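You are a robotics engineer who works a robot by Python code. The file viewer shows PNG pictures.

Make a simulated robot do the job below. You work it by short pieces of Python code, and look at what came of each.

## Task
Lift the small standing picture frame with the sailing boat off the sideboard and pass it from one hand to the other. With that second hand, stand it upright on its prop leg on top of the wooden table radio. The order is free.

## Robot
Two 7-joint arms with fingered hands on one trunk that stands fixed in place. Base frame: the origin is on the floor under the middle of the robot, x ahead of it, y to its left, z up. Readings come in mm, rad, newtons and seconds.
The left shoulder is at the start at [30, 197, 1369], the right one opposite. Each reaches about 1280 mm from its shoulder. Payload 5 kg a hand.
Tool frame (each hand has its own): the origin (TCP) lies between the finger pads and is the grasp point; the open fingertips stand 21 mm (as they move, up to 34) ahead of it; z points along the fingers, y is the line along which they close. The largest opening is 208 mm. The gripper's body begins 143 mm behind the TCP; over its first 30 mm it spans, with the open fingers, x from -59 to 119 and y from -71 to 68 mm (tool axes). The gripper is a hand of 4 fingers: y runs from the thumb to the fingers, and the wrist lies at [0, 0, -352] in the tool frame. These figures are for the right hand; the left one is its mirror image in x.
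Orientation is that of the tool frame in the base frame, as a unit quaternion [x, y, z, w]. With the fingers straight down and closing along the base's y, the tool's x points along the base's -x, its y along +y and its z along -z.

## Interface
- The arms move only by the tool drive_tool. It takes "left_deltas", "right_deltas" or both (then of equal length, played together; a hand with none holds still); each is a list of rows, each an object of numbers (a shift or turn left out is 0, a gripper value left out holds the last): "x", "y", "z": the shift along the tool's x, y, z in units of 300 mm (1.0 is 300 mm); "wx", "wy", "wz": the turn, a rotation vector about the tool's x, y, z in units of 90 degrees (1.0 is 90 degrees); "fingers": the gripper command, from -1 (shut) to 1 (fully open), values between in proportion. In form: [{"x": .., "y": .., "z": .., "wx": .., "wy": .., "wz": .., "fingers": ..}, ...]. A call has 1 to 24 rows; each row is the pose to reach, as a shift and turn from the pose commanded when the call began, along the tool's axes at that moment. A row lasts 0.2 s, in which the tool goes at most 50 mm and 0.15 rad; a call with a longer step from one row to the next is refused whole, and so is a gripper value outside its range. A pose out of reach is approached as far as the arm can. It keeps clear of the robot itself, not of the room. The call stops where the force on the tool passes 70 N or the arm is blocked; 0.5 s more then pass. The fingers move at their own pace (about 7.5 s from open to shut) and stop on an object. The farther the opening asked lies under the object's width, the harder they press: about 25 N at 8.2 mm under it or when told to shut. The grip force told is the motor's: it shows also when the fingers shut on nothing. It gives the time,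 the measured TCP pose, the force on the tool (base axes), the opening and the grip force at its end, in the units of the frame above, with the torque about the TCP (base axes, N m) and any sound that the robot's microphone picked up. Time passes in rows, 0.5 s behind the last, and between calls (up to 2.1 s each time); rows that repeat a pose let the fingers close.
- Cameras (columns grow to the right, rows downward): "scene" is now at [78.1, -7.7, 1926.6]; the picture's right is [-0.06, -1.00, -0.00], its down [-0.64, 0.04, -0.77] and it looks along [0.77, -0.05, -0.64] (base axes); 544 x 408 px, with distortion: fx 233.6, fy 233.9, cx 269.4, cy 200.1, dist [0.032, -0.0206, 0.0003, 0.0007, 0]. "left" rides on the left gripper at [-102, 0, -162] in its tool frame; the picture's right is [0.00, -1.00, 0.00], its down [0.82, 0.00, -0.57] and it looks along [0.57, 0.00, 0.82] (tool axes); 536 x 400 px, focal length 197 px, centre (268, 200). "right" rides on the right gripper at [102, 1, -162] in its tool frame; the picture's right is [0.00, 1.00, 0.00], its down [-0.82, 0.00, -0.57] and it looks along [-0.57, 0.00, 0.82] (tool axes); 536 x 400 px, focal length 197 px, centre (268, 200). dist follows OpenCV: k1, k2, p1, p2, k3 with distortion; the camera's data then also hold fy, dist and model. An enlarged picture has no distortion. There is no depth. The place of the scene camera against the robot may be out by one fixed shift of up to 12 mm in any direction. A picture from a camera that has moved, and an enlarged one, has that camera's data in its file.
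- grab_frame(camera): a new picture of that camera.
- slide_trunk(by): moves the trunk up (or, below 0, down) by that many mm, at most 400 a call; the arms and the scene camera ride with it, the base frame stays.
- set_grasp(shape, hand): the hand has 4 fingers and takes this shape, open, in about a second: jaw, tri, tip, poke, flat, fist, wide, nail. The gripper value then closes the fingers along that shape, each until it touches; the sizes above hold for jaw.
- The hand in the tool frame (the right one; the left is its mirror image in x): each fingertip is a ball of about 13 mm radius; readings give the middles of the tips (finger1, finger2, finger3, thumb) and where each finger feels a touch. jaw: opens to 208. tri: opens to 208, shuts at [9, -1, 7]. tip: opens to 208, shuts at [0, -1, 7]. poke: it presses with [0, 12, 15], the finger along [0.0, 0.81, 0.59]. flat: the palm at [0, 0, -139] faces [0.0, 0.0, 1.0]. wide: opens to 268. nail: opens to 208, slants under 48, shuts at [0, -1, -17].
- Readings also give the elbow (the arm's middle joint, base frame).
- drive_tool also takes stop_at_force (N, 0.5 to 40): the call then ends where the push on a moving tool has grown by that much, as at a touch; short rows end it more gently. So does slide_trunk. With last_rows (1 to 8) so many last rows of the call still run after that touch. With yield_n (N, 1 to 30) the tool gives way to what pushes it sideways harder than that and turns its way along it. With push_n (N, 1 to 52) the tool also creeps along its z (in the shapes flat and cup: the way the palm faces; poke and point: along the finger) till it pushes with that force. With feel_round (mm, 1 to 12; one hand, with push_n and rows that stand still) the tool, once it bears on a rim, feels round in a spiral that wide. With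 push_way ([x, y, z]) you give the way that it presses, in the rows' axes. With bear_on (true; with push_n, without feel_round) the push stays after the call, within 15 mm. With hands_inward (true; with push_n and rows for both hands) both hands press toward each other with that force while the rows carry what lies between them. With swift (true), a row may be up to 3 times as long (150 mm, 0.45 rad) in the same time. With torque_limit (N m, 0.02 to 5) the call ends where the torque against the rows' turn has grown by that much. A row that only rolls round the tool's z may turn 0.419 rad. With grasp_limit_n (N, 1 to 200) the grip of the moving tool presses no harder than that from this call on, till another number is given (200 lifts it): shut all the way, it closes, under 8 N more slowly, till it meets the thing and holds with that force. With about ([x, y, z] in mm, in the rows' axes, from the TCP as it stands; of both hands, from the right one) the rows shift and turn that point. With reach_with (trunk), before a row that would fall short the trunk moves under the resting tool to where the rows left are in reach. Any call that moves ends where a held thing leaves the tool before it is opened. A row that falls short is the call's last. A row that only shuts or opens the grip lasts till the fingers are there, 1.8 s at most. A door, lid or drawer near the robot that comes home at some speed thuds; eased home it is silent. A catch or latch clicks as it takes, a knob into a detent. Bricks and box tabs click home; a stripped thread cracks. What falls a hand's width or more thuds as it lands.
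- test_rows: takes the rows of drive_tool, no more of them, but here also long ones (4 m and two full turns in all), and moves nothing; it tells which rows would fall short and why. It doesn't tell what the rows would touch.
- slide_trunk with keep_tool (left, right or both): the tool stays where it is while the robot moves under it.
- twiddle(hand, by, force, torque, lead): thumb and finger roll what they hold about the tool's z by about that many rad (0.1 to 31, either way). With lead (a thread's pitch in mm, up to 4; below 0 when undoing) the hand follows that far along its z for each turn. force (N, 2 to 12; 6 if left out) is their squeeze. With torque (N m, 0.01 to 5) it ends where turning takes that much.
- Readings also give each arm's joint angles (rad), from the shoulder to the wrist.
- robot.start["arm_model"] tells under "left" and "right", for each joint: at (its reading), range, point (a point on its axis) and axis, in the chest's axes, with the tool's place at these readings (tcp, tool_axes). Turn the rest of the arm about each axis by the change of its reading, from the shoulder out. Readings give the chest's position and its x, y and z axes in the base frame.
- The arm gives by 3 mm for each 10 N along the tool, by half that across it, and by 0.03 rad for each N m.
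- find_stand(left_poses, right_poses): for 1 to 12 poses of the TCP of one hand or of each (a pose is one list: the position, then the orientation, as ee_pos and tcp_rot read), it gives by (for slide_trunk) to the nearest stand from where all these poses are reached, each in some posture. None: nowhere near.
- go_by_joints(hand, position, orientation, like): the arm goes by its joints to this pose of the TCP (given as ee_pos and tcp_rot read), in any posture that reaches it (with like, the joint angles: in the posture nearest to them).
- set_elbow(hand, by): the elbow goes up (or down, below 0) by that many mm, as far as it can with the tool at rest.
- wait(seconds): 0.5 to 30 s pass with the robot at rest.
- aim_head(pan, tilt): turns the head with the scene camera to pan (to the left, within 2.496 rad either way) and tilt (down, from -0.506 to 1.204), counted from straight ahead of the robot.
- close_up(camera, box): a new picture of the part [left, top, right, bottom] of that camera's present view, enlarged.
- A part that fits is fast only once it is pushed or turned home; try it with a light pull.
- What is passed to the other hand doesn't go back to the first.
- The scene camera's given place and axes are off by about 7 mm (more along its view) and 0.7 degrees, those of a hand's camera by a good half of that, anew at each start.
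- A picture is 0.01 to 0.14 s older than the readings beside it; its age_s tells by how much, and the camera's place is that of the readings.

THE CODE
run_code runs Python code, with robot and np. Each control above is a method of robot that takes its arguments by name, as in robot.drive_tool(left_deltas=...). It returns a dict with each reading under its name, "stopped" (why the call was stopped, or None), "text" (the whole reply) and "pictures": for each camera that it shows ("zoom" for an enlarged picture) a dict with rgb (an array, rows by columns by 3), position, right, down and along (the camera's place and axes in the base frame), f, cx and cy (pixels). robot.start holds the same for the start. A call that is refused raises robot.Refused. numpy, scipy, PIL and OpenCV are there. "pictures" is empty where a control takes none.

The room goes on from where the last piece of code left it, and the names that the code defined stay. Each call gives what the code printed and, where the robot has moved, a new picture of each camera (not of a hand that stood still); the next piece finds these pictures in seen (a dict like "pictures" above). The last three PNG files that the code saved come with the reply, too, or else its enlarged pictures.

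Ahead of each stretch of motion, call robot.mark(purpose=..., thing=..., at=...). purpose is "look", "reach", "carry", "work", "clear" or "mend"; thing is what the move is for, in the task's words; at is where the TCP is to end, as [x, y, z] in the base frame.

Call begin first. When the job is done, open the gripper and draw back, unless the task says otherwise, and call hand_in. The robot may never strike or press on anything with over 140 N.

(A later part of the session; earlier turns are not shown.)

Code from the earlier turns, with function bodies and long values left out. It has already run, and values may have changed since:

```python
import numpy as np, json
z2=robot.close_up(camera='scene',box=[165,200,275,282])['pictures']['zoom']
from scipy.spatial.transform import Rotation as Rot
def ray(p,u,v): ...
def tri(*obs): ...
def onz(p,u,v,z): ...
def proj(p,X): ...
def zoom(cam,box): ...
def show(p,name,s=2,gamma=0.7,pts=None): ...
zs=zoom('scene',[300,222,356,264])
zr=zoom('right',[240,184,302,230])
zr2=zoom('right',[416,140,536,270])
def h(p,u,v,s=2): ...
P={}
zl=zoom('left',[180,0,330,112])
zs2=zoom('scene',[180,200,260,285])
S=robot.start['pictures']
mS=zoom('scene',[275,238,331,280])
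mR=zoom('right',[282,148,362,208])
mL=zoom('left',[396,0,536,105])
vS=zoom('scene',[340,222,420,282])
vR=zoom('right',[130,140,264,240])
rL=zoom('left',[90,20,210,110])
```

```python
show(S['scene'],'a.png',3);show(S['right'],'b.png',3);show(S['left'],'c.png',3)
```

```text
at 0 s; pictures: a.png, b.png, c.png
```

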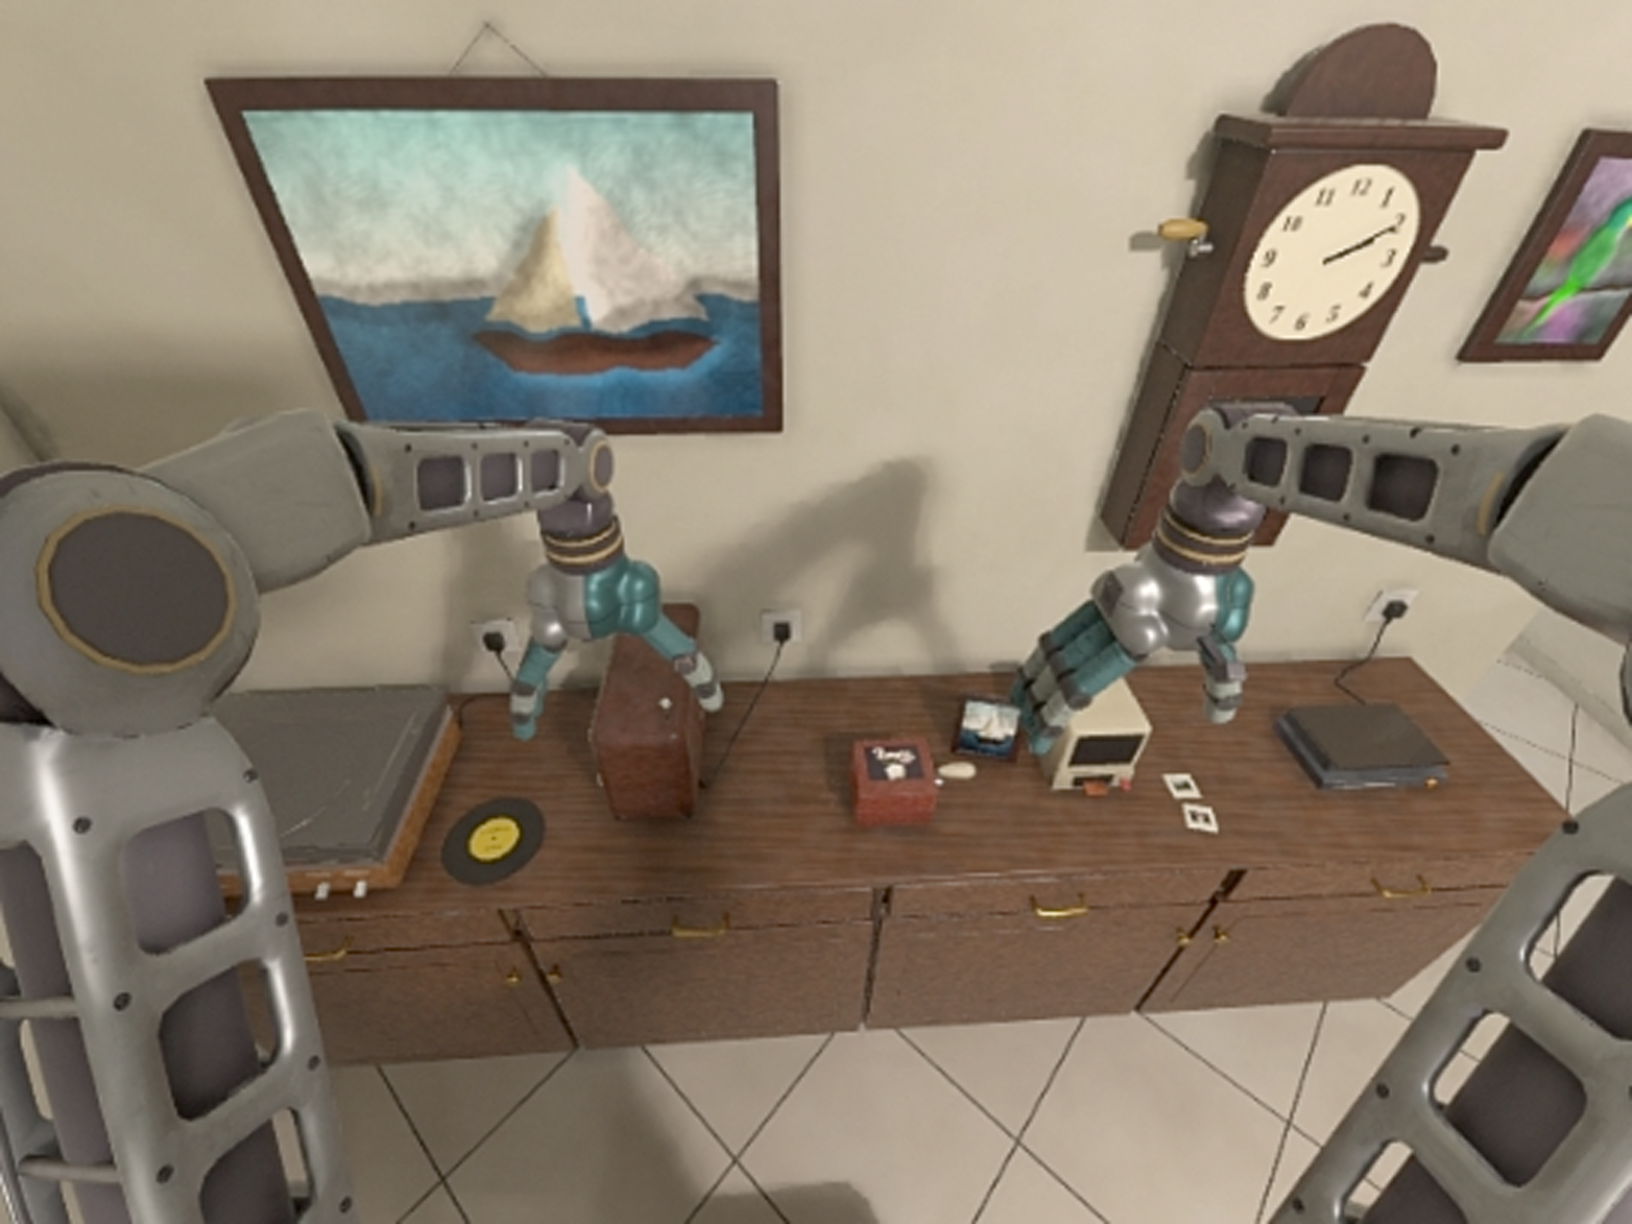

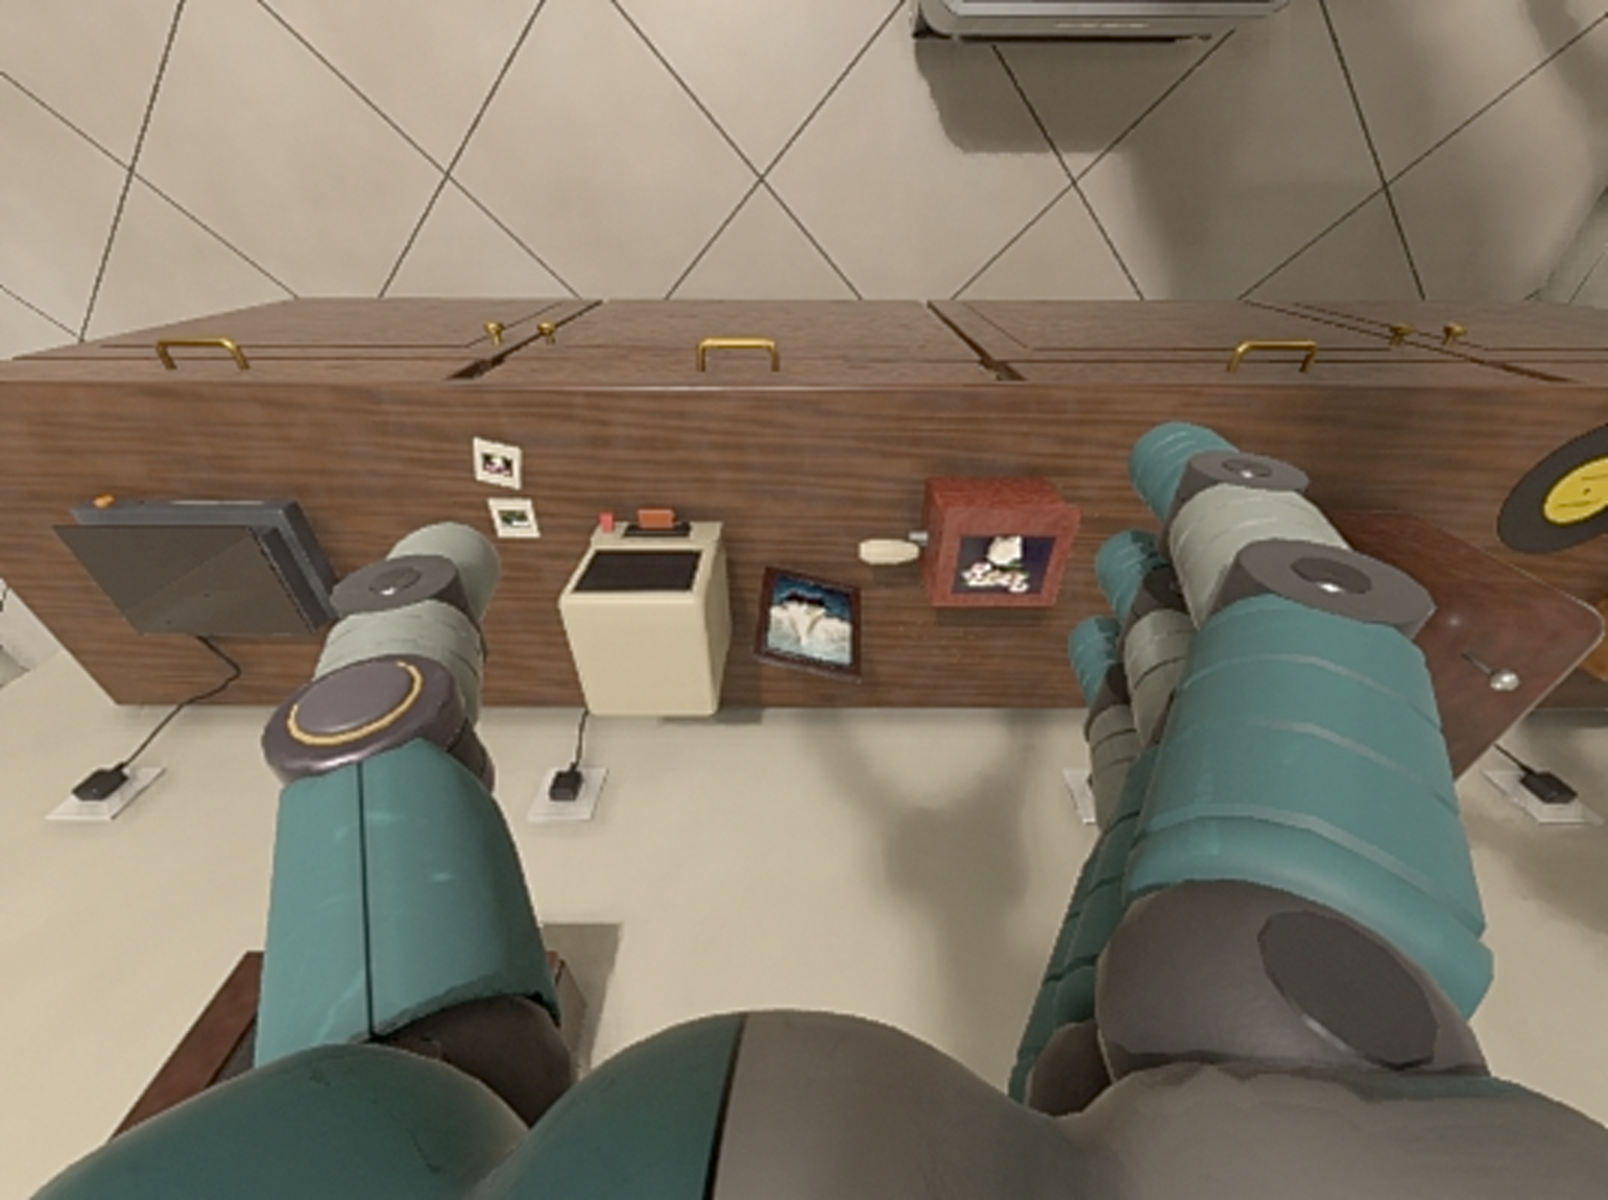

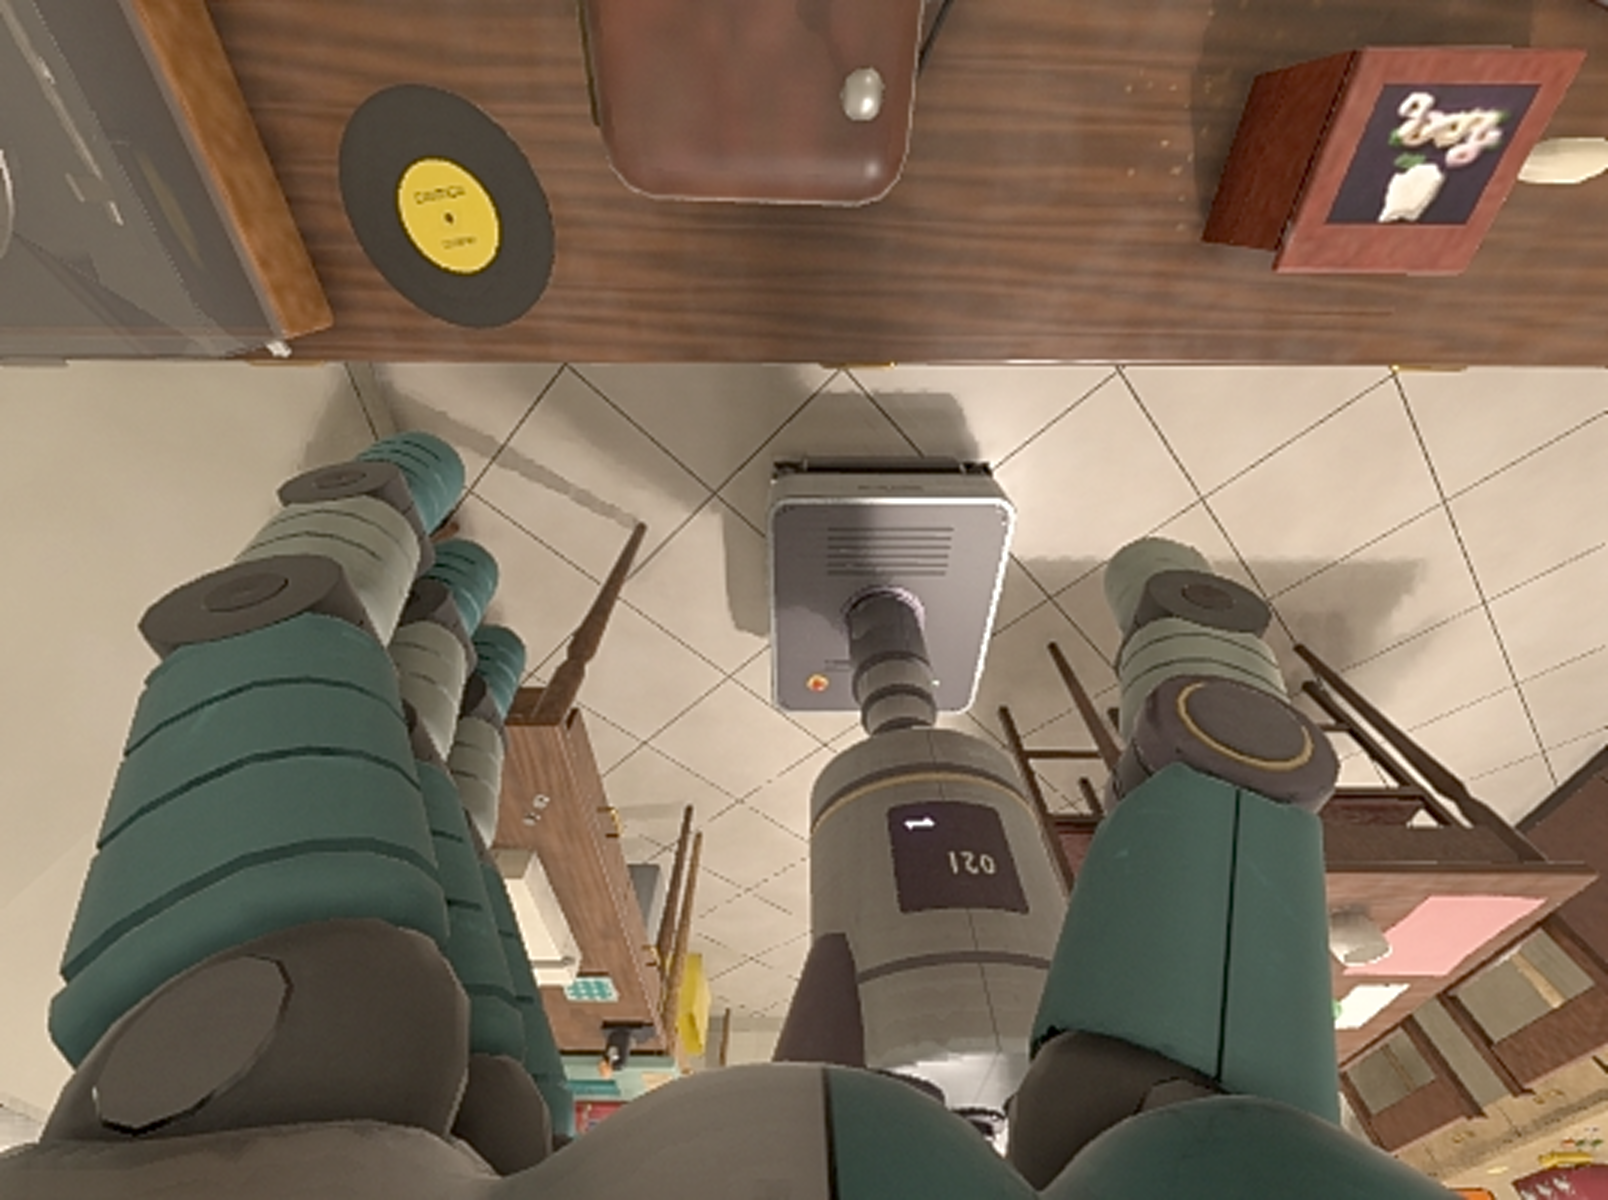

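```python
for uv in [(131,172),(447,175),(762,178),(1074,182),(1385,185)]: print('R',onz(*h(S['right'],*uv,3),0))
for uv in [(443,1179),(737,1160),(1017,1142),(1289,1123)]: print('S',onz(*h(S['scene'],*uv,3),0))
for uv in [(567,364),(843,368),(1119,368),(1394,371),(713,494),(1202,497),(1446,500)]: print('L',onz(*h(S['left'],*uv,3),0))
fS1=zoom('scene',[130,330,270,408]); fS2=zoom('scene',[320,320,440,408]); 
show(fS1,'a.png');show(fS2,'b.png')
fR=zoom('right',[130,0,480,262]);show(fR,'c.png',3)
```

```text
R [  491.816 -1777.728     0.   ]
R [  500.737 -1152.97      0.   ]
R [ 509.709 -525.738    0.   ]
R [520.344 100.384   0.   ]
R [529.405 729.064   0.   ]
S [508.786 756.154   0.   ]
S [502.8   125.499   0.   ]
S [ 497.047 -493.836    0.   ]
S [  493.26  -1115.864     0.   ]
L [502.582 723.133   0.   ]
L [496.428  97.634   0.   ]
L [ 498.946 -530.278    0.   ]
L [  494.926 -1160.139     0.   ]
L [184.939 419.595   0.   ]
L [ 181.383 -843.6      0.   ]
L [  175.367 -1480.249     0.   ]
at 0 s; pictures: a.png, b.png, c.png
```

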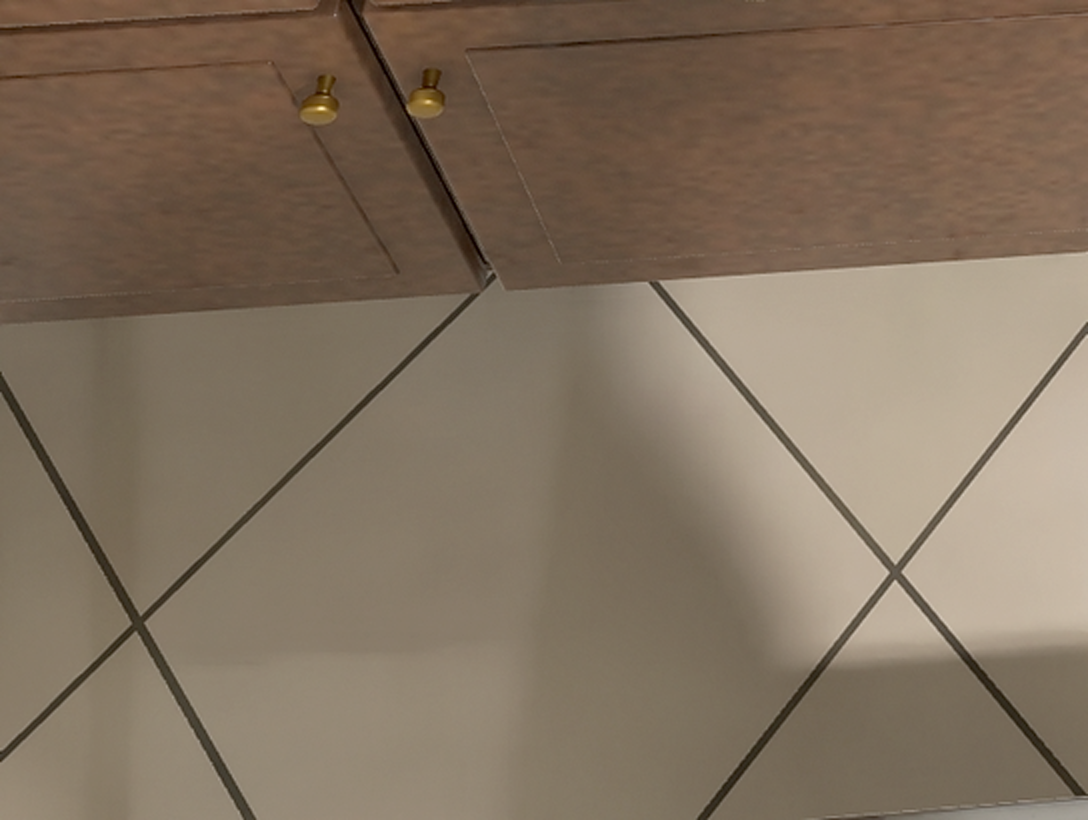

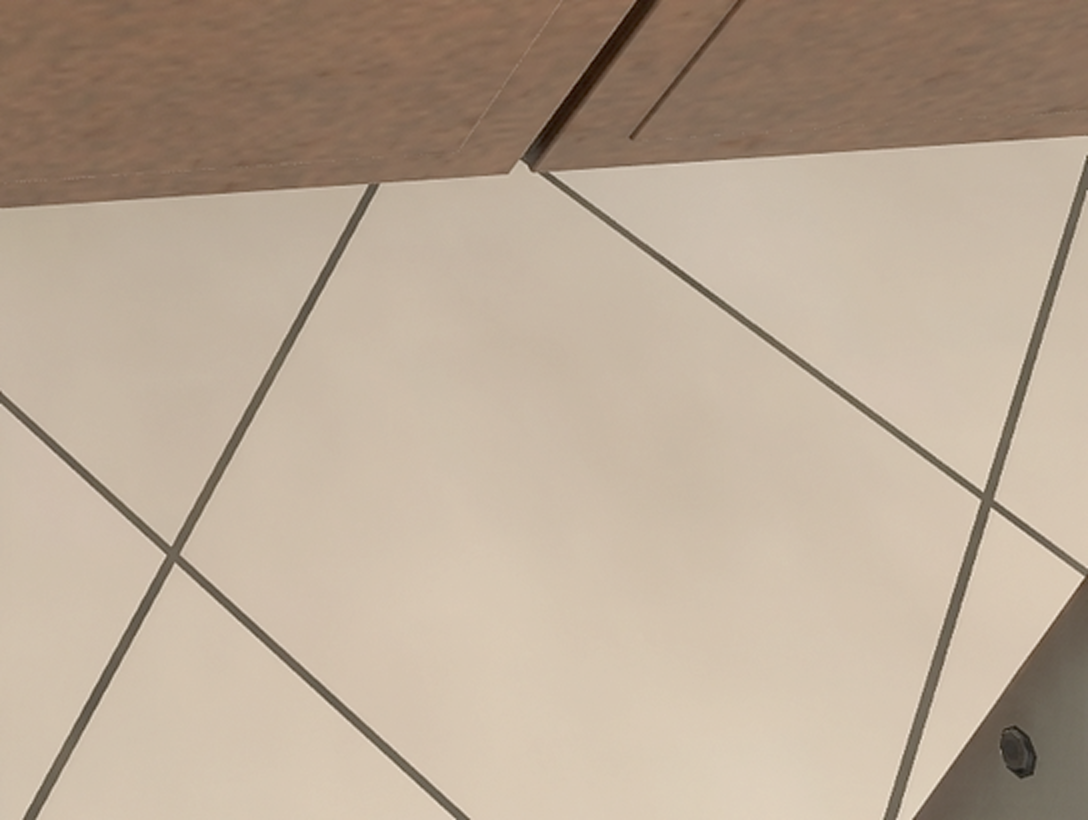

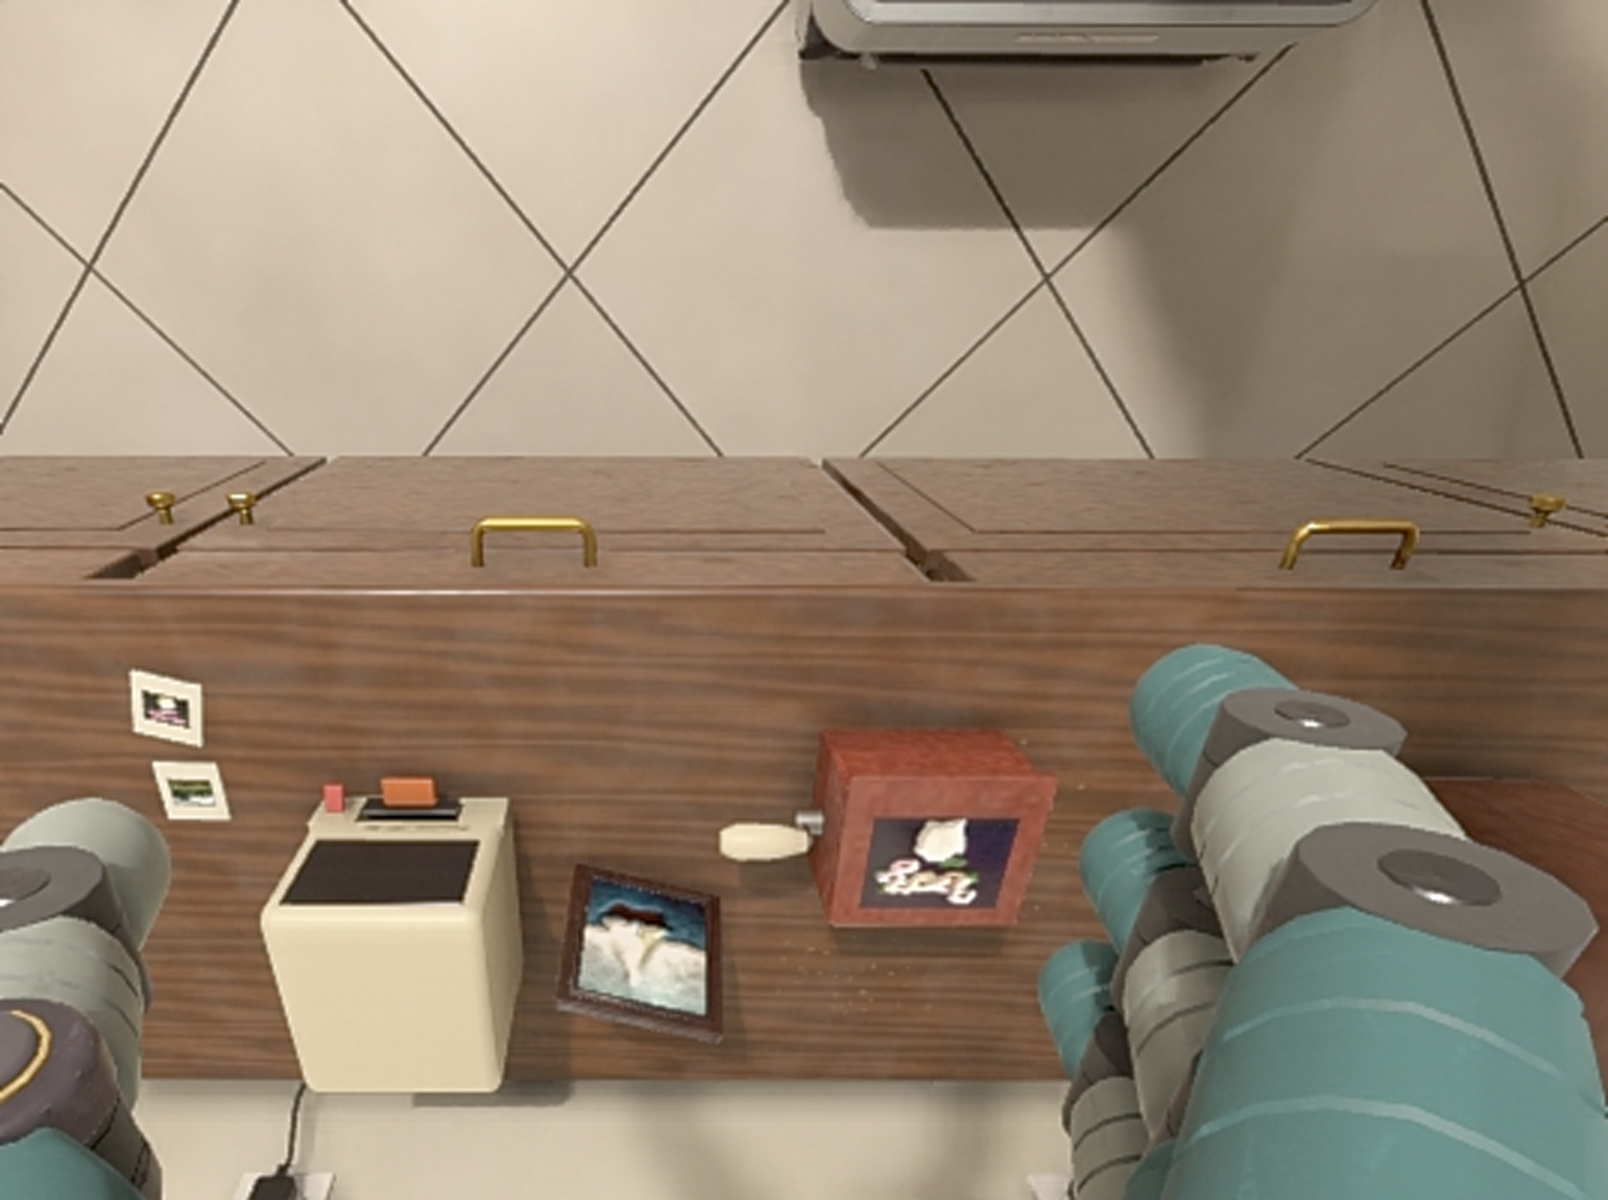

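```python
from scipy.optimize import least_squares
def corr(p,c):
    q=dict(p);M=np.stack([p['right'],p['down'],p['along']],1)
    U,_,Vt=np.linalg.svd(M);M=U@Vt
    q['position']=np.array(p['position'])+M@c[:3]
    M2=M@Rot.from_rotvec(c[3:6]).as_matrix()
    q['right'],q['down'],q['along']=M2[:,0],M2[:,1],M2[:,2]
    return q
OBS={}  # name -> list of (cam,p,u,v,sigma_rad)
def add(n,cam,p,u,v,s=2,sig=0.0012):
    _,u,v=h(p,u,v,s);OBS.setdefault(n,[]).append((cam,p,u,v,sig))
for n,a,b in [('picTL',(436,227),(747,650)),('picTR',(774,280),(275,548)),('picBL',(378,539),(748,238)),('picBR',(704,594),(329,138)),
 ('BL',(320,564),(808,207)),('BR',(745,634),(264,83)),('TLf',(391,176),(814,722)),('TLb',(396,156),(802,755))]:
    add(n,'S',zs,*a);add(n,'R',zr,*b)
for n,a,b,c in [('m1',(250,219),(868,670),(503,212)),('m2',(597,203),(470,669),(904,214)),('m3',(647,420),(516,407),(711,571)),('m4',(284,437),(940,408),(352,569))]:
    add(n,'S',mS,*a);add(n,'R',mR,*b);add(n,'L',mL,*c)
add('mb4','S',mS,198,726);add('mb4','R',mR,886,151);add('mb4','L',mL,39,610)
add('mb3','S',mS,684,702);add('mb3','R',mR,362,151)
for n,a,b in [('s1',(653,495),(397,312)),('s2',(765,492),(291,310)),('s3',(817,590),(263,212)),('s4',(702,594),(373,213)),('s5',(738,625),(348,183)),('s6',(863,643),(230,157)),('s7',(894,748),(224,51)),('s8',(763,728),(345,76)),
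 ('v1',(268,321),(804,460)),('v2',(571,307),(484,460)),('v3',(507,446),(548,346)),('v4',(215,460),(834,347)),('vb',(144,561),(885,274))]:
    add(n,'S',vS,*a);add(n,'R',vR,*b)
add('rec','S',zs2,13,763);add('rec','R',zr2,1028,146);add('rec','L',rL,534,469)
add('ball','S',zs2,559,334);add('ball','R',zr2,857,533);add('ball','L',zl,769,224)
add('abase','S',zs2,566,382,sig=0.002);add('abase','R',zr2,779,482,sig=0.003)
add('f1','S',fS1,139,623);add('f2','S',fS1,895,573);add('f3','S',fS2,174,555);add('f4','S',fS2,988,499)
add('f1','R',fR,1522,283,3);add('f2','R',fR,1047,277,3);add('f3','R',fR,569,272,3);add('f4','R',fR,90,267,3)
for n,uv in zip(['f1','f2','f3','f4'],[(567,364),(843,368),(1119,368),(1394,371)]): add(n,'L',S['left'],*uv,3,0.003)
TABLE=['s1','s2','s3','s4','s5','s6','s7','s8','rec','vb','mb3','mb4']
def BA(extra=None):
    names=list(OBS)
    X0=np.array([tri(*[(p,u,v) for c,p,u,v,s in OBS[n]])[0] for n in names])
    pre=[]
    for i,n in enumerate(names):
        for c,p,u,v,s in OBS[n]:
            q=corr(p,np.zeros(6));M=np.stack([q['right'],q['down'],q['along']],1)
            o,d=ray(q,u,v);pre.append((i,'SRL'.index(c),M,o,M.T@d,s))
    I=np.array([a[0] for a in pre]);C=np.array([a[1] for a in pre]);Ms=np.array([a[2] for a in pre]);O=np.array([a[3] for a in pre]);D=np.array([a[4] for a in pre]);SG=np.array([a[5] for a in pre])
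    def f(x):
        c=x[:18].reshape(3,6);zt=x[18];X=x[19:].reshape(-1,3);Q=dict(zip(names,X))
        Rm=Rot.from_rotvec(c[:,3:]).as_matrix()
        v=np.einsum('nji,nj->ni',Ms,X[I]-O)-c[C,:3];v=np.einsum('nji,nj->ni',Rm[C],v);v/=np.linalg.norm(v,axis=1)[:,None]
        r=list(((v-D)/SG[:,None]).ravel())
        r+=list(c[0]/[8,8,11,.009,.009,.009])+list(c[1]/[3,3,4,.005,.005,.005])+list(c[2]/[3,3,4,.005,.005,.005])
        r+=[Q[n][2]/1. for n in['f1','f2','f3','f4']]
        r+=[(Q[n][2]-zt-(2 if n[0] in 'sr' else 0))/1.5 for n in TABLE]
        r+=[(Q[a][2]-Q[b][2])/.5 for a,b in [('m1','m2'),('m2','m3'),('m3','m4'),('picTL','picTR'),('picBL','picBR'),('BL','BR'),('v1','v2'),('v3','v4')]]
        r+=[(Q['BL'][2]-zt-3)/2]+list((Q['ball']-Q['abase'])[:2]/1)
        if extra: r+=extra(Q,zt)
        return np.array(r)
    sol=least_squares(f,np.r_[np.zeros(18),780,X0.ravel()],x_scale='jac',loss='soft_l1')
    x=sol.x;cov=np.linalg.inv(sol.jac.T@sol.jac);sd=np.sqrt(np.diag(cov))
    res=np.linalg.norm(sol.fun[:3*len(I)].reshape(-1,3),axis=1)
    print('cost',sol.cost,'big',[(names[I[k]],'SRL'[C[k]],round(res[k],1)) for k in range(len(I)) if res[k]>2])
    return dict(zip('SRL',x[:18].reshape(3,6))),x[18],dict(zip(names,x[19:].reshape(-1,3))),dict(zip(names,sd[19:].reshape(-1,3)))
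CAL,ZT,P,SD=BA()
print(CAL,ZT)
for n in P: print(n,P[n],SD[n])
for a,b in [('picTL','picTR'),('picBL','picBR'),('picTL','picBL'),('picTR','picBR'),('BL','BR'),('TLf','BL'),('TLb','TLf'),('s1','s2'),('s2','s3'),('s5','s6'),('s6','s7')]:
    print(a,b,P[a]-P[b],np.linalg.norm(P[a]-P[b]))
```

```text
cost 8.448830631965482 big []
{'S': array([ 9.374, -6.359, -4.296,  0.004,  0.006, -0.007]), 'R': array([ 1.932, -5.24 , -3.354,  0.001,  0.004, -0.009]), 'L': array([ 0.817, -5.718, -2.137,  0.002, -0.002, -0.001])} 800.8531891182873
picTL [ 977.08  -387.359  930.847] [6.272 3.566 5.202]
picTR [ 950.909 -481.598  930.842] [6.276 3.816 5.208]
picBL [ 952.885 -381.003  818.116] [6.195 3.671 5.537]
picBR [ 926.535 -474.712  818.123] [6.201 3.893 5.542]
BL [ 954.545 -366.094  803.463] [5.885 3.668 4.175]
BR [ 921.524 -489.49   803.459] [5.955 3.961 4.199]
TLf [ 985.747 -374.283  942.988] [6.565 3.54  5.626]
TLb [ 991.534 -376.608  946.164] [6.602 3.551 5.621]
m1 [ 892.267 -178.121  910.882] [5.288 3.04  3.834]
m2 [ 892.236 -277.467  910.926] [5.361 3.21  3.82 ]
m3 [ 817.907 -277.598  910.996] [5.27  3.148 3.804]
m4 [ 817.929 -178.505  910.998] [5.212 2.987 3.803]
mb4 [ 801.267 -158.63   801.289] [5.304 3.148 3.808]
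mb3 [ 801.539 -296.811  801.015] [5.433 3.352 4.031]
s1 [ 880.331 -770.762  802.853] [6.426 5.275 4.065]
s2 [ 879.371 -819.906  802.836] [6.549 5.585 4.067]
s3 [ 829.639 -817.928  802.842] [6.399 5.521 4.066]
s4 [ 830.057 -768.735  802.87 ] [6.279 5.212 4.065]
s5 [ 815.405 -776.183  802.827] [6.261 5.248 4.066]
s6 [ 803.412 -824.428  802.848] [6.348 5.541 4.066]
s7 [ 755.686 -812.107  802.816] [6.213 5.425 4.066]
s8 [ 766.596 -763.969  802.9  ] [6.121 5.133 4.066]
v1 [ 858.393 -554.206  958.038] [7.055 4.313 7.127]
v2 [ 858.697 -675.261  958.042] [7.293 5.541 7.136]
v3 [ 860.213 -677.181  869.17 ] [6.904 5.235 6.942]
v4 [ 860.331 -555.546  869.165] [6.68  4.264 6.935]
vb [ 860.922 -541.749  800.872] [5.877 4.09  4.055]
rec [815.03  489.05  802.494] [5.754 4.287 3.8  ]
ball [ 869.516  161.423 1073.203] [5.146 2.855 3.834]
abase [ 869.555  161.402 1038.116] [5.228 2.996 4.523]
f1 [512.398 727.114   0.061] [7.766 6.94  0.997]
f2 [507.716  99.96    0.025] [6.959 5.404 0.993]
f3 [ 504.626 -528.018   -0.051] [7.132 5.632 0.996]
f4 [  501.243 -1154.207    -0.01 ] [8.224 7.647 0.997]
picTL picTR [26.171 94.239  0.005] 97.8056224265675
picBL picBR [26.35  93.709 -0.007] 97.34293445297556
picTL picBL [ 24.195  -6.356 112.731] 115.4733372524688
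picTR picBR [ 24.374  -6.886 112.719] 115.52985686361446
BL BR [ 33.021 123.396   0.004] 127.73781376753608
TLf BL [ 31.202  -8.189 139.525] 143.20527652733077
TLb TLf [ 5.788 -2.325  3.177] 6.999348214529486
s1 s2 [ 0.959 49.144  0.018] 49.15288370812519
s2 s3 [49.732 -1.978 -0.006] 49.77146797449639
s5 s6 [11.993 48.245 -0.021] 49.71338015422246
s6 s7 [ 47.726 -12.321   0.033] 49.29116504515795
at 0 s; pictures: none, as the robot has not moved
```

```python
def C(cam,p,u,v,s=2):
    _,u,v=h(p,u,v,s);return (corr(p,CAL[cam]),u,v)
def pose(r,hand): return np.array(r[hand+'_ee_pos']),Rot.from_quat(r[hand+'_tcp_rot']).as_matrix()
pR,RR=pose(robot.start,'right');pL,RL=pose(robot.start,'left')
for n,a,b in [('f1 dist',(152,302),(1247,470)),('f1 mid',(274,163),(1332,576)),('th dist',(952,166),(395,578))]:
    X,e=tri(C('S',vS,*a),C('R',S['right'],*b,3));print(n,RR.T@(X-pR),e)
print('crank end',tri(C('S',mS,964,362),C('R',mR,68,476)),'crank root',tri(C('S',mS,745,372),C('R',mR,320,474)))
print('viewer top corner',tri(C('S',vS,250,290),C('R',vR,822,486)))
for uv in [(822,486),(868,775),(540,780)]: print('viewer top',onz(*C('R',vR,*uv),975))
for uv in [(908,570),(885,274)]: print('viewer base',onz(*C('R',vR,*uv),801))
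for uv in [(120,703),(800,707),(1050,707)]: print('back edge',onz(*C('R',S['right'],*uv,3),801))
for uv in [(20,381),(800,385),(1550,384)]: print('front edge',onz(*C('R',S['right'],*uv,3),801))
print('socket',tri(C('S',S['scene'],1417,591,3),C('R',S['right'],49,818,3)))
print('clock',tri(C('S',S['scene'],1123,547,3),C('R',S['right'],562,955,3)),tri(C('S',S['scene'],1272,545,3),C('R',S['right'],247,952,3)))
for uv in [(335,432),(600,428),(655,14),(550,14),(412,110),(320,455),(622,445)]: print('radio S',uv,onz(*C('S',zs2,*uv),1038))
for uv in [(108,0),(145,320),(275,471),(755,488),(877,350),(912,0)]: print('radio L outline',uv,onz(*C('L',zl,*uv),1024))
for uv in [(245,403),(790,415),(175,290),(830,350)]: print('radio L flat',uv,onz(*C('L',zl,*uv),1038))
hS=zoom('scene',[325,165,435,255]);show(hS,'a.png')
hL=zoom('scene',[150,170,260,252]);show(hL,'b.png')
```

```text
f1 dist [ 49.742 112.806 -23.397] [0.7, 0.7]
f1 mid [ 51.145  95.633 -74.622] [0.7, 0.7]
th dist [  24.588 -102.553  -33.964] [0.2, 0.2]
crank end (array([ 853.507, -377.792,  882.127]), [0.2, 0.2]) crank root (array([ 852.518, -314.999,  883.106]), [0.1, 0.1])
viewer top corner (array([ 863.08 , -545.781,  970.297]), [1.2, 1.2])
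viewer top [ 858.402 -544.968  975.   ]
viewer top [1007.807 -540.317  975.   ]
viewer top [1011.127 -679.801  975.   ]
viewer base [1033.894 -542.883  801.   ]
viewer base [ 860.85  -541.709  801.   ]
back edge [ 1168.554 -1482.99    801.   ]
back edge [1174.432 -447.15   801.   ]
back edge [1173.47   -63.683  801.   ]
front edge [  693.584 -1276.839   801.   ]
front edge [ 695.203 -446.371  801.   ]
front edge [691.736 355.826 801.   ]
socket (array([ 1188.972, -1407.556,   989.133]), [1.7, 1.7])
clock (array([1106.222, -665.836, 1190.325]), [1.3, 1.3]) (array([1092.96 , -942.   , 1193.734]), [2.9, 2.9])
radio S (335, 432) [ 841.777  274.375 1038.   ]
radio S (600, 428) [ 836.973  141.353 1038.   ]
radio S (655, 14) [1164.524  133.923 1038.   ]
radio S (550, 14) [1167.913  198.521 1038.   ]
radio S (412, 110) [1083.5    270.587 1038.   ]
radio S (320, 455) [ 827.345  279.328 1038.   ]
radio S (622, 445) [ 825.36   129.457 1038.   ]
radio L outline (108, 0) [ 906.836  286.45  1024.   ]
radio L outline (145, 320) [ 858.609  288.682 1024.   ]
radio L outline (275, 471) [ 832.341  264.913 1024.   ]
radio L outline (755, 488) [ 829.596  158.194 1024.   ]
radio L outline (877, 350) [ 854.136  133.519 1024.   ]
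radio L outline (912, 0) [ 907.371  132.371 1024.   ]
radio L flat (245, 403) [ 844.203  266.603 1038.   ]
radio L flat (790, 415) [ 842.584  152.578 1038.   ]
radio L flat (175, 290) [ 862.552  277.903 1038.   ]
radio L flat (830, 350) [ 853.433  145.112 1038.   ]
at 0 s; pictures: a.png, b.png
```

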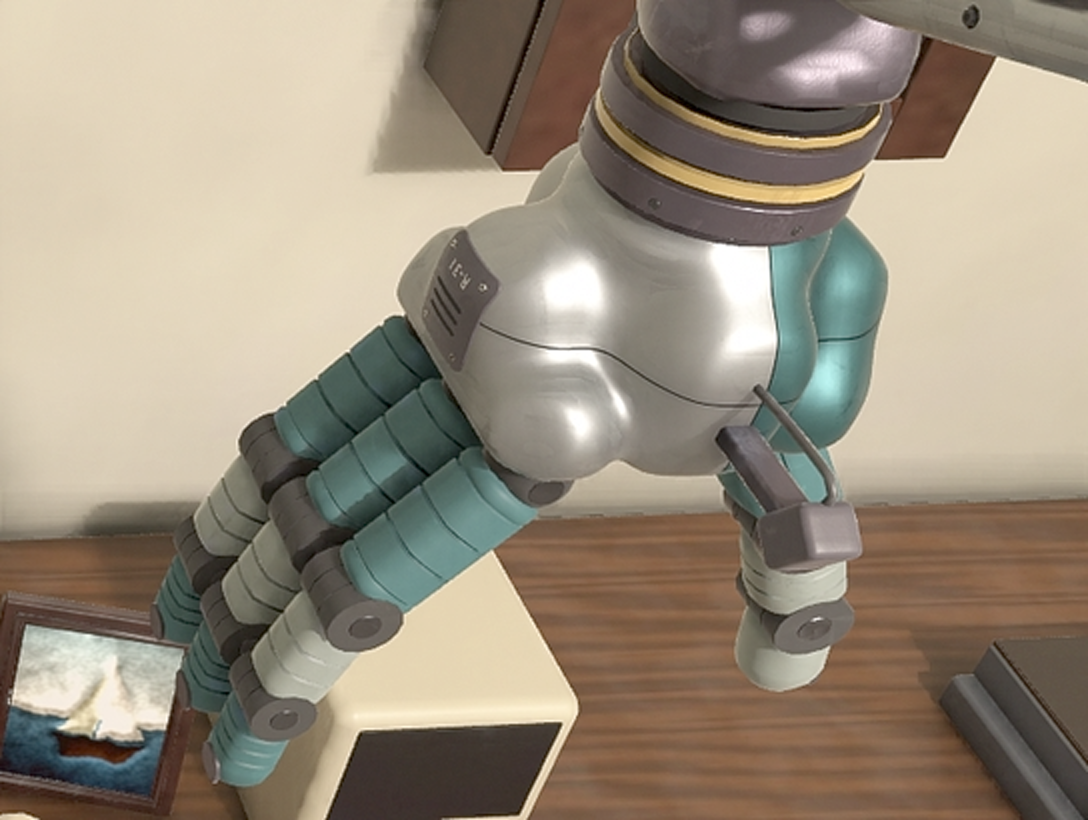

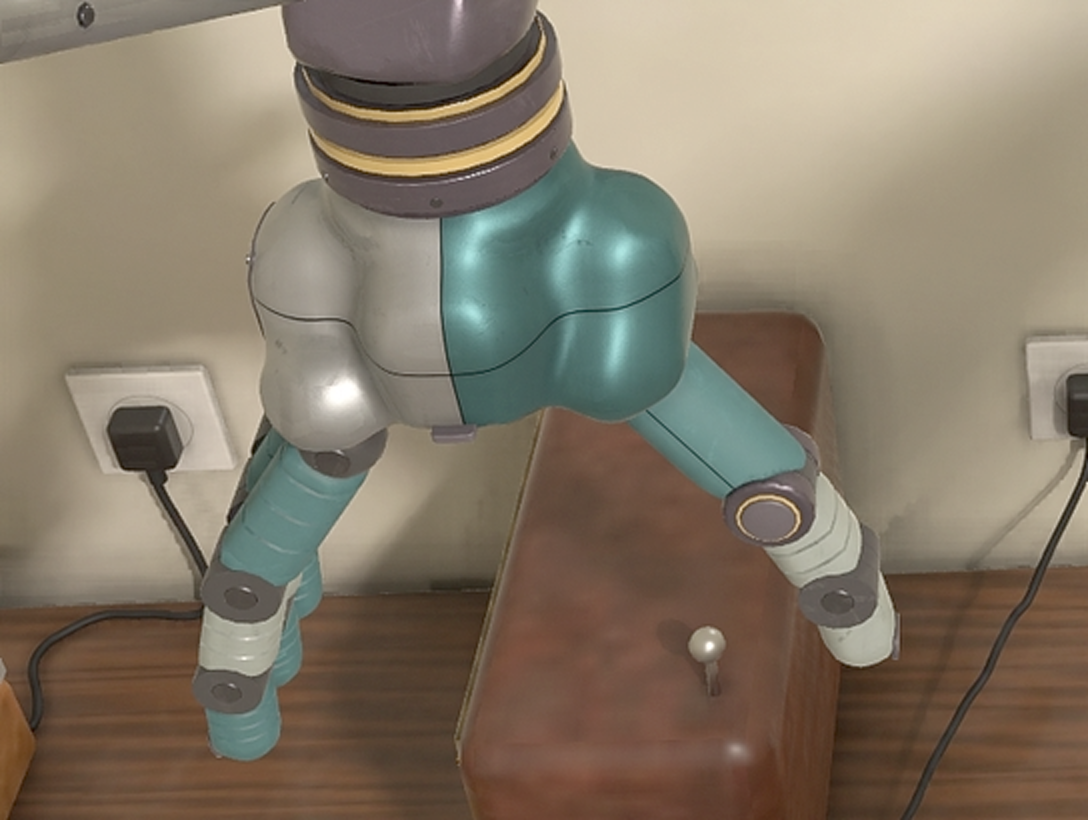

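```python
from scipy.spatial.transform import Slerp
from scipy.interpolate import CubicSpline, PchipInterpolator
def unit(v): v=np.array(v,float);return v/np.linalg.norm(v)
def fv(op): return float(np.clip(op/104.-1,-1,1))
def rows_from(p0,R0,poses,op=None):
    out=[]
    for i,(p,R) in enumerate(poses):
        d=R0.T@(p-p0)/300;w=Rot.from_matrix(R0.T@R).as_rotvec()/(np.pi/2)
        r=dict(zip(['x','y','z','wx','wy','wz'],[float(a) for a in np.r_[d,w]]))
        if op is not None: r['fingers']=fv(op[i] if hasattr(op,'__len__') else op)
        out.append(r)
    return out
def ease(n,a=0.3):
    t=(np.arange(n)+.5)/n;v=np.minimum(1,np.minimum(t,1-t)/a);v=np.sin(v*np.pi/2);return np.cumsum(v)/v.sum()
def bez(pts,s):
    pts=[np.array(p,float) for p in pts]
    while len(pts)>1: pts=[a*(1-s)+b*s for a,b in zip(pts[:-1],pts[1:])]
    return pts[0]
def path(pts,R0,R1,n,r0=0.,r1=1.):
    ss=np.linspace(0,1,200);B=np.array([bez(pts,s) for s in ss]);L=np.r_[0,np.cumsum(np.linalg.norm(np.diff(B,axis=0),axis=1))]
    sl=Slerp([0,1],Rot.from_matrix([R0,R1]));out=[]
    for s in ease(n):
        q=np.clip((s-r0)/(r1-r0),0,1)
        if r0>0 or r1<1: q=0.5*q+0.5*q*q*(3-2*q)
        out.append((bez(pts,np.interp(s*L[-1],L,ss) if L[-1]>1e-6 else s),sl(min(1,q)).as_matrix()))
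    return out
def steps(p0,R0,poses):
    ps=[(p0,R0)]+poses
    return max(np.linalg.norm(a[0]-b[0]) for a,b in zip(ps,ps[1:])),max(Rot.from_matrix(a[1].T@b[1]).magnitude() for a,b in zip(ps,ps[1:]))
def brief(r,hands=('left','right')):
    print('t',r['clock'],'stopped',r['stopped'])
    for k,v in r.items():
        if any(k.startswith(a) for a in hands) or 'sound' in k or k=='chest position': print(' ',k,v)
eF=unit(P['picTL']-P['picTR']+P['picBL']-P['picBR']);uF=unit(P['picTL']-P['picBL']+P['picTR']-P['picBR']);uF=unit(uF-eF*(uF@eF));nF=np.cross(uF,eF)
cF=np.mean([P[k] for k in['picTL','picTR','picBL','picBR']],0)
print(eF,uF,nF,cF)
def Rgrasp(e,u,n,phi):
    z=-n*np.cos(phi)-u*np.sin(phi);return np.stack([np.cross(e,z),e,z],1)
Rg=Rgrasp(eF,uF,nF,np.radians(22));pg=cF-6*nF+19*uF-8*Rg[:,2]
pre=pg-85*Rg[:,2];print(Rg,pg,pre)
pa=path([pR,pre-110*Rg[:,2]+[0,0,20],pre],RR,Rg,15,0,0.9);print(steps(pR,RR,pa))
print(robot.test_rows(right_deltas=rows_from(pR,RR,pa+[(pg,Rg)],152))['text'])
```

```text
[ 0.269  0.963 -0.   ] [ 0.21  -0.059  0.976] [-0.94   0.263  0.218] [ 951.852 -431.168  874.482]
[[-0.547  0.269  0.793]
 [ 0.153  0.963 -0.222]
 [-0.823 -0.    -0.568]] [ 955.137 -432.085  896.259] [ 887.742 -413.251  944.51 ]
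(np.float64(36.84100662807225), 0.11794920008305405)
every row is in reach
right fingertips at the last pose, as now bent (base frame): [[973.0, -318.0, 863.0], [994.0, -323.0, 894.0], [1014.0, -329.0, 924.0], [928.0, -549.0, 896.0]]
at 0 s; pictures: scene
```

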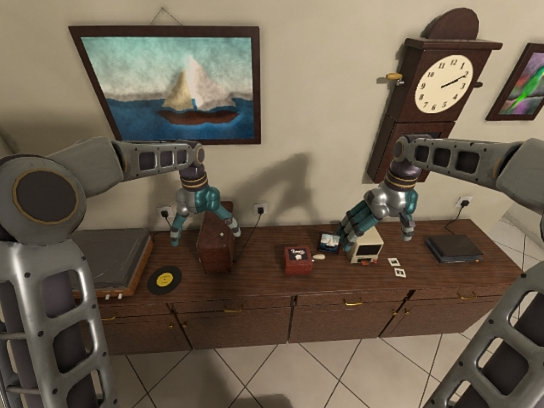

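```python
print([onz(*C('S',mS,*uv),911) for uv in [(654,160),(738,512)]])
pre=pg-62*Rg[:,2]+45*uF
pa=path([pR,pre+110*unit(pre-pg),pre],RR,Rg,15,0,0.9);print(steps(pR,RR,pa),pre)
robot.mark(purpose='reach',thing='small standing picture frame with the sailing boat',at=[float(a) for a in pg])
r=robot.drive_tool(right_deltas=rows_from(pR,RR,pa,150));brief(r,['right'])
```

```text
[array([ 906.613, -296.317,  911.   ]), array([ 787.387, -295.828,  911.   ])]
(np.float64(36.23001374441238), 0.11794920008305405) [ 915.423 -420.986  975.372]
t 4.8 stopped None
  right_ee_pos [915.6, -423.0, 978.5]
  right_tcp_rot [0.121, 0.876, -0.063, 0.463]
  right_force [-0.4, 0.8, -0.6]
  right_moment [-0.04, -0.03, 0.01]
  right_opening 149.1
  right_gripper_force 0.0
  right_shape jaw
  right_fingertips [[37.1, 87.0, 8.5], [-0.4, 86.9, 9.1], [-37.6, 87.4, 9.4], [0.5, -89.8, 6.0]]
  right_joint angles [-0.305, 1.187, -0.88, 1.784, -0.176, -0.661, -0.96]
  right_elbow [474.6, -155.1, 1546.2]
  right joints allow a turn about the tool's z of [6.283, -3.316]
  chest position [6.5, -0.5, 1366.7]
at 5 s; pictures: scene, right
```

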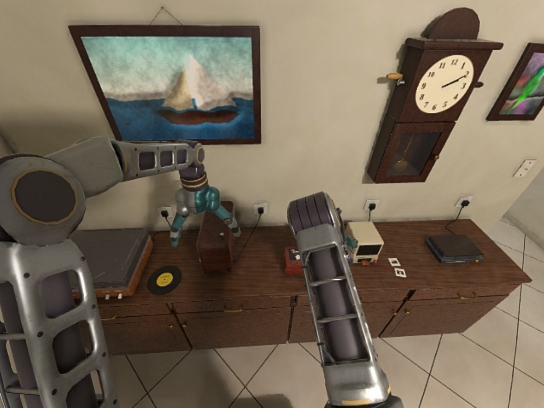

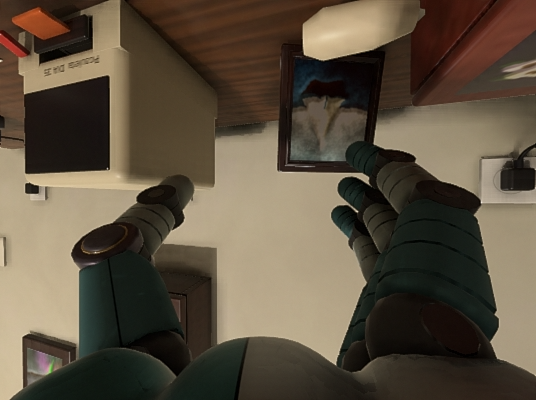

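```python
r1=r;R1=seen['right'];print({a:b for a,b in R1.items() if a!='rgb'})
p1,Rr1=pose(r1,'right');print(Rr1,Rg)
q=corr(R1,CAL['R'])
for n in ['picTL','picTR','picBL','picBR','v1','v2','v3','v4','vb','mb3']: print(n,proj(q,P[n]))
show(q,'a.png',3,0.55,np.array([P[n] for n in ['picTL','picTR','picBL','picBR','v1','v2','v3','v4','vb','mb3']]))
print(r1['text'])
```

```text
{'position': array([ 731. , -368.9,  984.4]), 'right': array([0.275, 0.962, 0.005]), 'down': array([-0.011, -0.002,  1.   ]), 'along': array([ 0.962, -0.275,  0.01 ]), 'f': 196.6, 'cx': 268.0, 'cy': 200.0, 'age_s': 0.029}
[[-0.542  0.27   0.796]
 [ 0.154  0.963 -0.222]
 [-0.826  0.002 -0.563]] [[-0.547  0.269  0.793]
 [ 0.153  0.963 -0.222]
 [-0.823 -0.    -0.568]]
picTL [[305.917 159.479]]
picTR [[227.393 159.167]]
picBL [[310.517  53.471]]
picBR [[222.974  53.095]]
v1 [[105.175 173.774]]
v2 [[ 21.445 177.123]]
v3 [[21.802 94.085]]
v4 [[106.042  75.406]]
vb [[118.058  -4.632]]
mb3 [[ 611.986 -501.67 ]]
clock: 4.8
left_ee_pos: [728.4, 186.1, 1241.3]
left_tcp_rot: [0.0, 1.0, 0.0, 0.0]
left_force: [-0.5, 0.6, -0.6]
left_moment: [0.0, 0.0, -0.04]
left_opening: 207.9
left_gripper_force: 0.0
left_shape: jaw
left_fingertips: [[-36.8, 117.0, 8.5], [0.3, 117.1, 8.5], [37.2, 117.3, 8.2], [0.2, -120.3, 6.0]]
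left_joint angles: [-0.157, 0.557, -0.044, 1.51, -0.358, 1.143, 1.85]
left_elbow: [316.4, 290.0, 1742.4]
right_ee_pos: [915.6, -423.0, 978.5]
right_tcp_rot: [0.121, 0.876, -0.063, 0.463]
right_force: [-0.4, 0.8, -0.6]
right_moment: [-0.04, -0.03, 0.01]
right_opening: 149.1
right_gripper_force: 0.0
right_shape: jaw
right_fingertips: [[37.1, 87.0, 8.5], [-0.4, 86.9, 9.1], [-37.6, 87.4, 9.4], [0.5, -89.8, 6.0]]
right_joint angles: [-0.305, 1.187, -0.88, 1.784, -0.176, -0.661, -0.96]
right_elbow: [474.6, -155.1, 1546.2]
right joints allow a turn about the tool's z of: [6.283, -3.316]
trunk travel left (down, up): [-222.0, 268.0]
chest position: [6.5, -0.5, 1366.7]
chest axes: [[1.0, 0.0, -0.0045], [0.0, 1.0, 0.0001], [0.0045, -0.0001, 1.0]]
head pan, tilt: [-0.063, 0.688]
at 5 s; pictures: a.png
```

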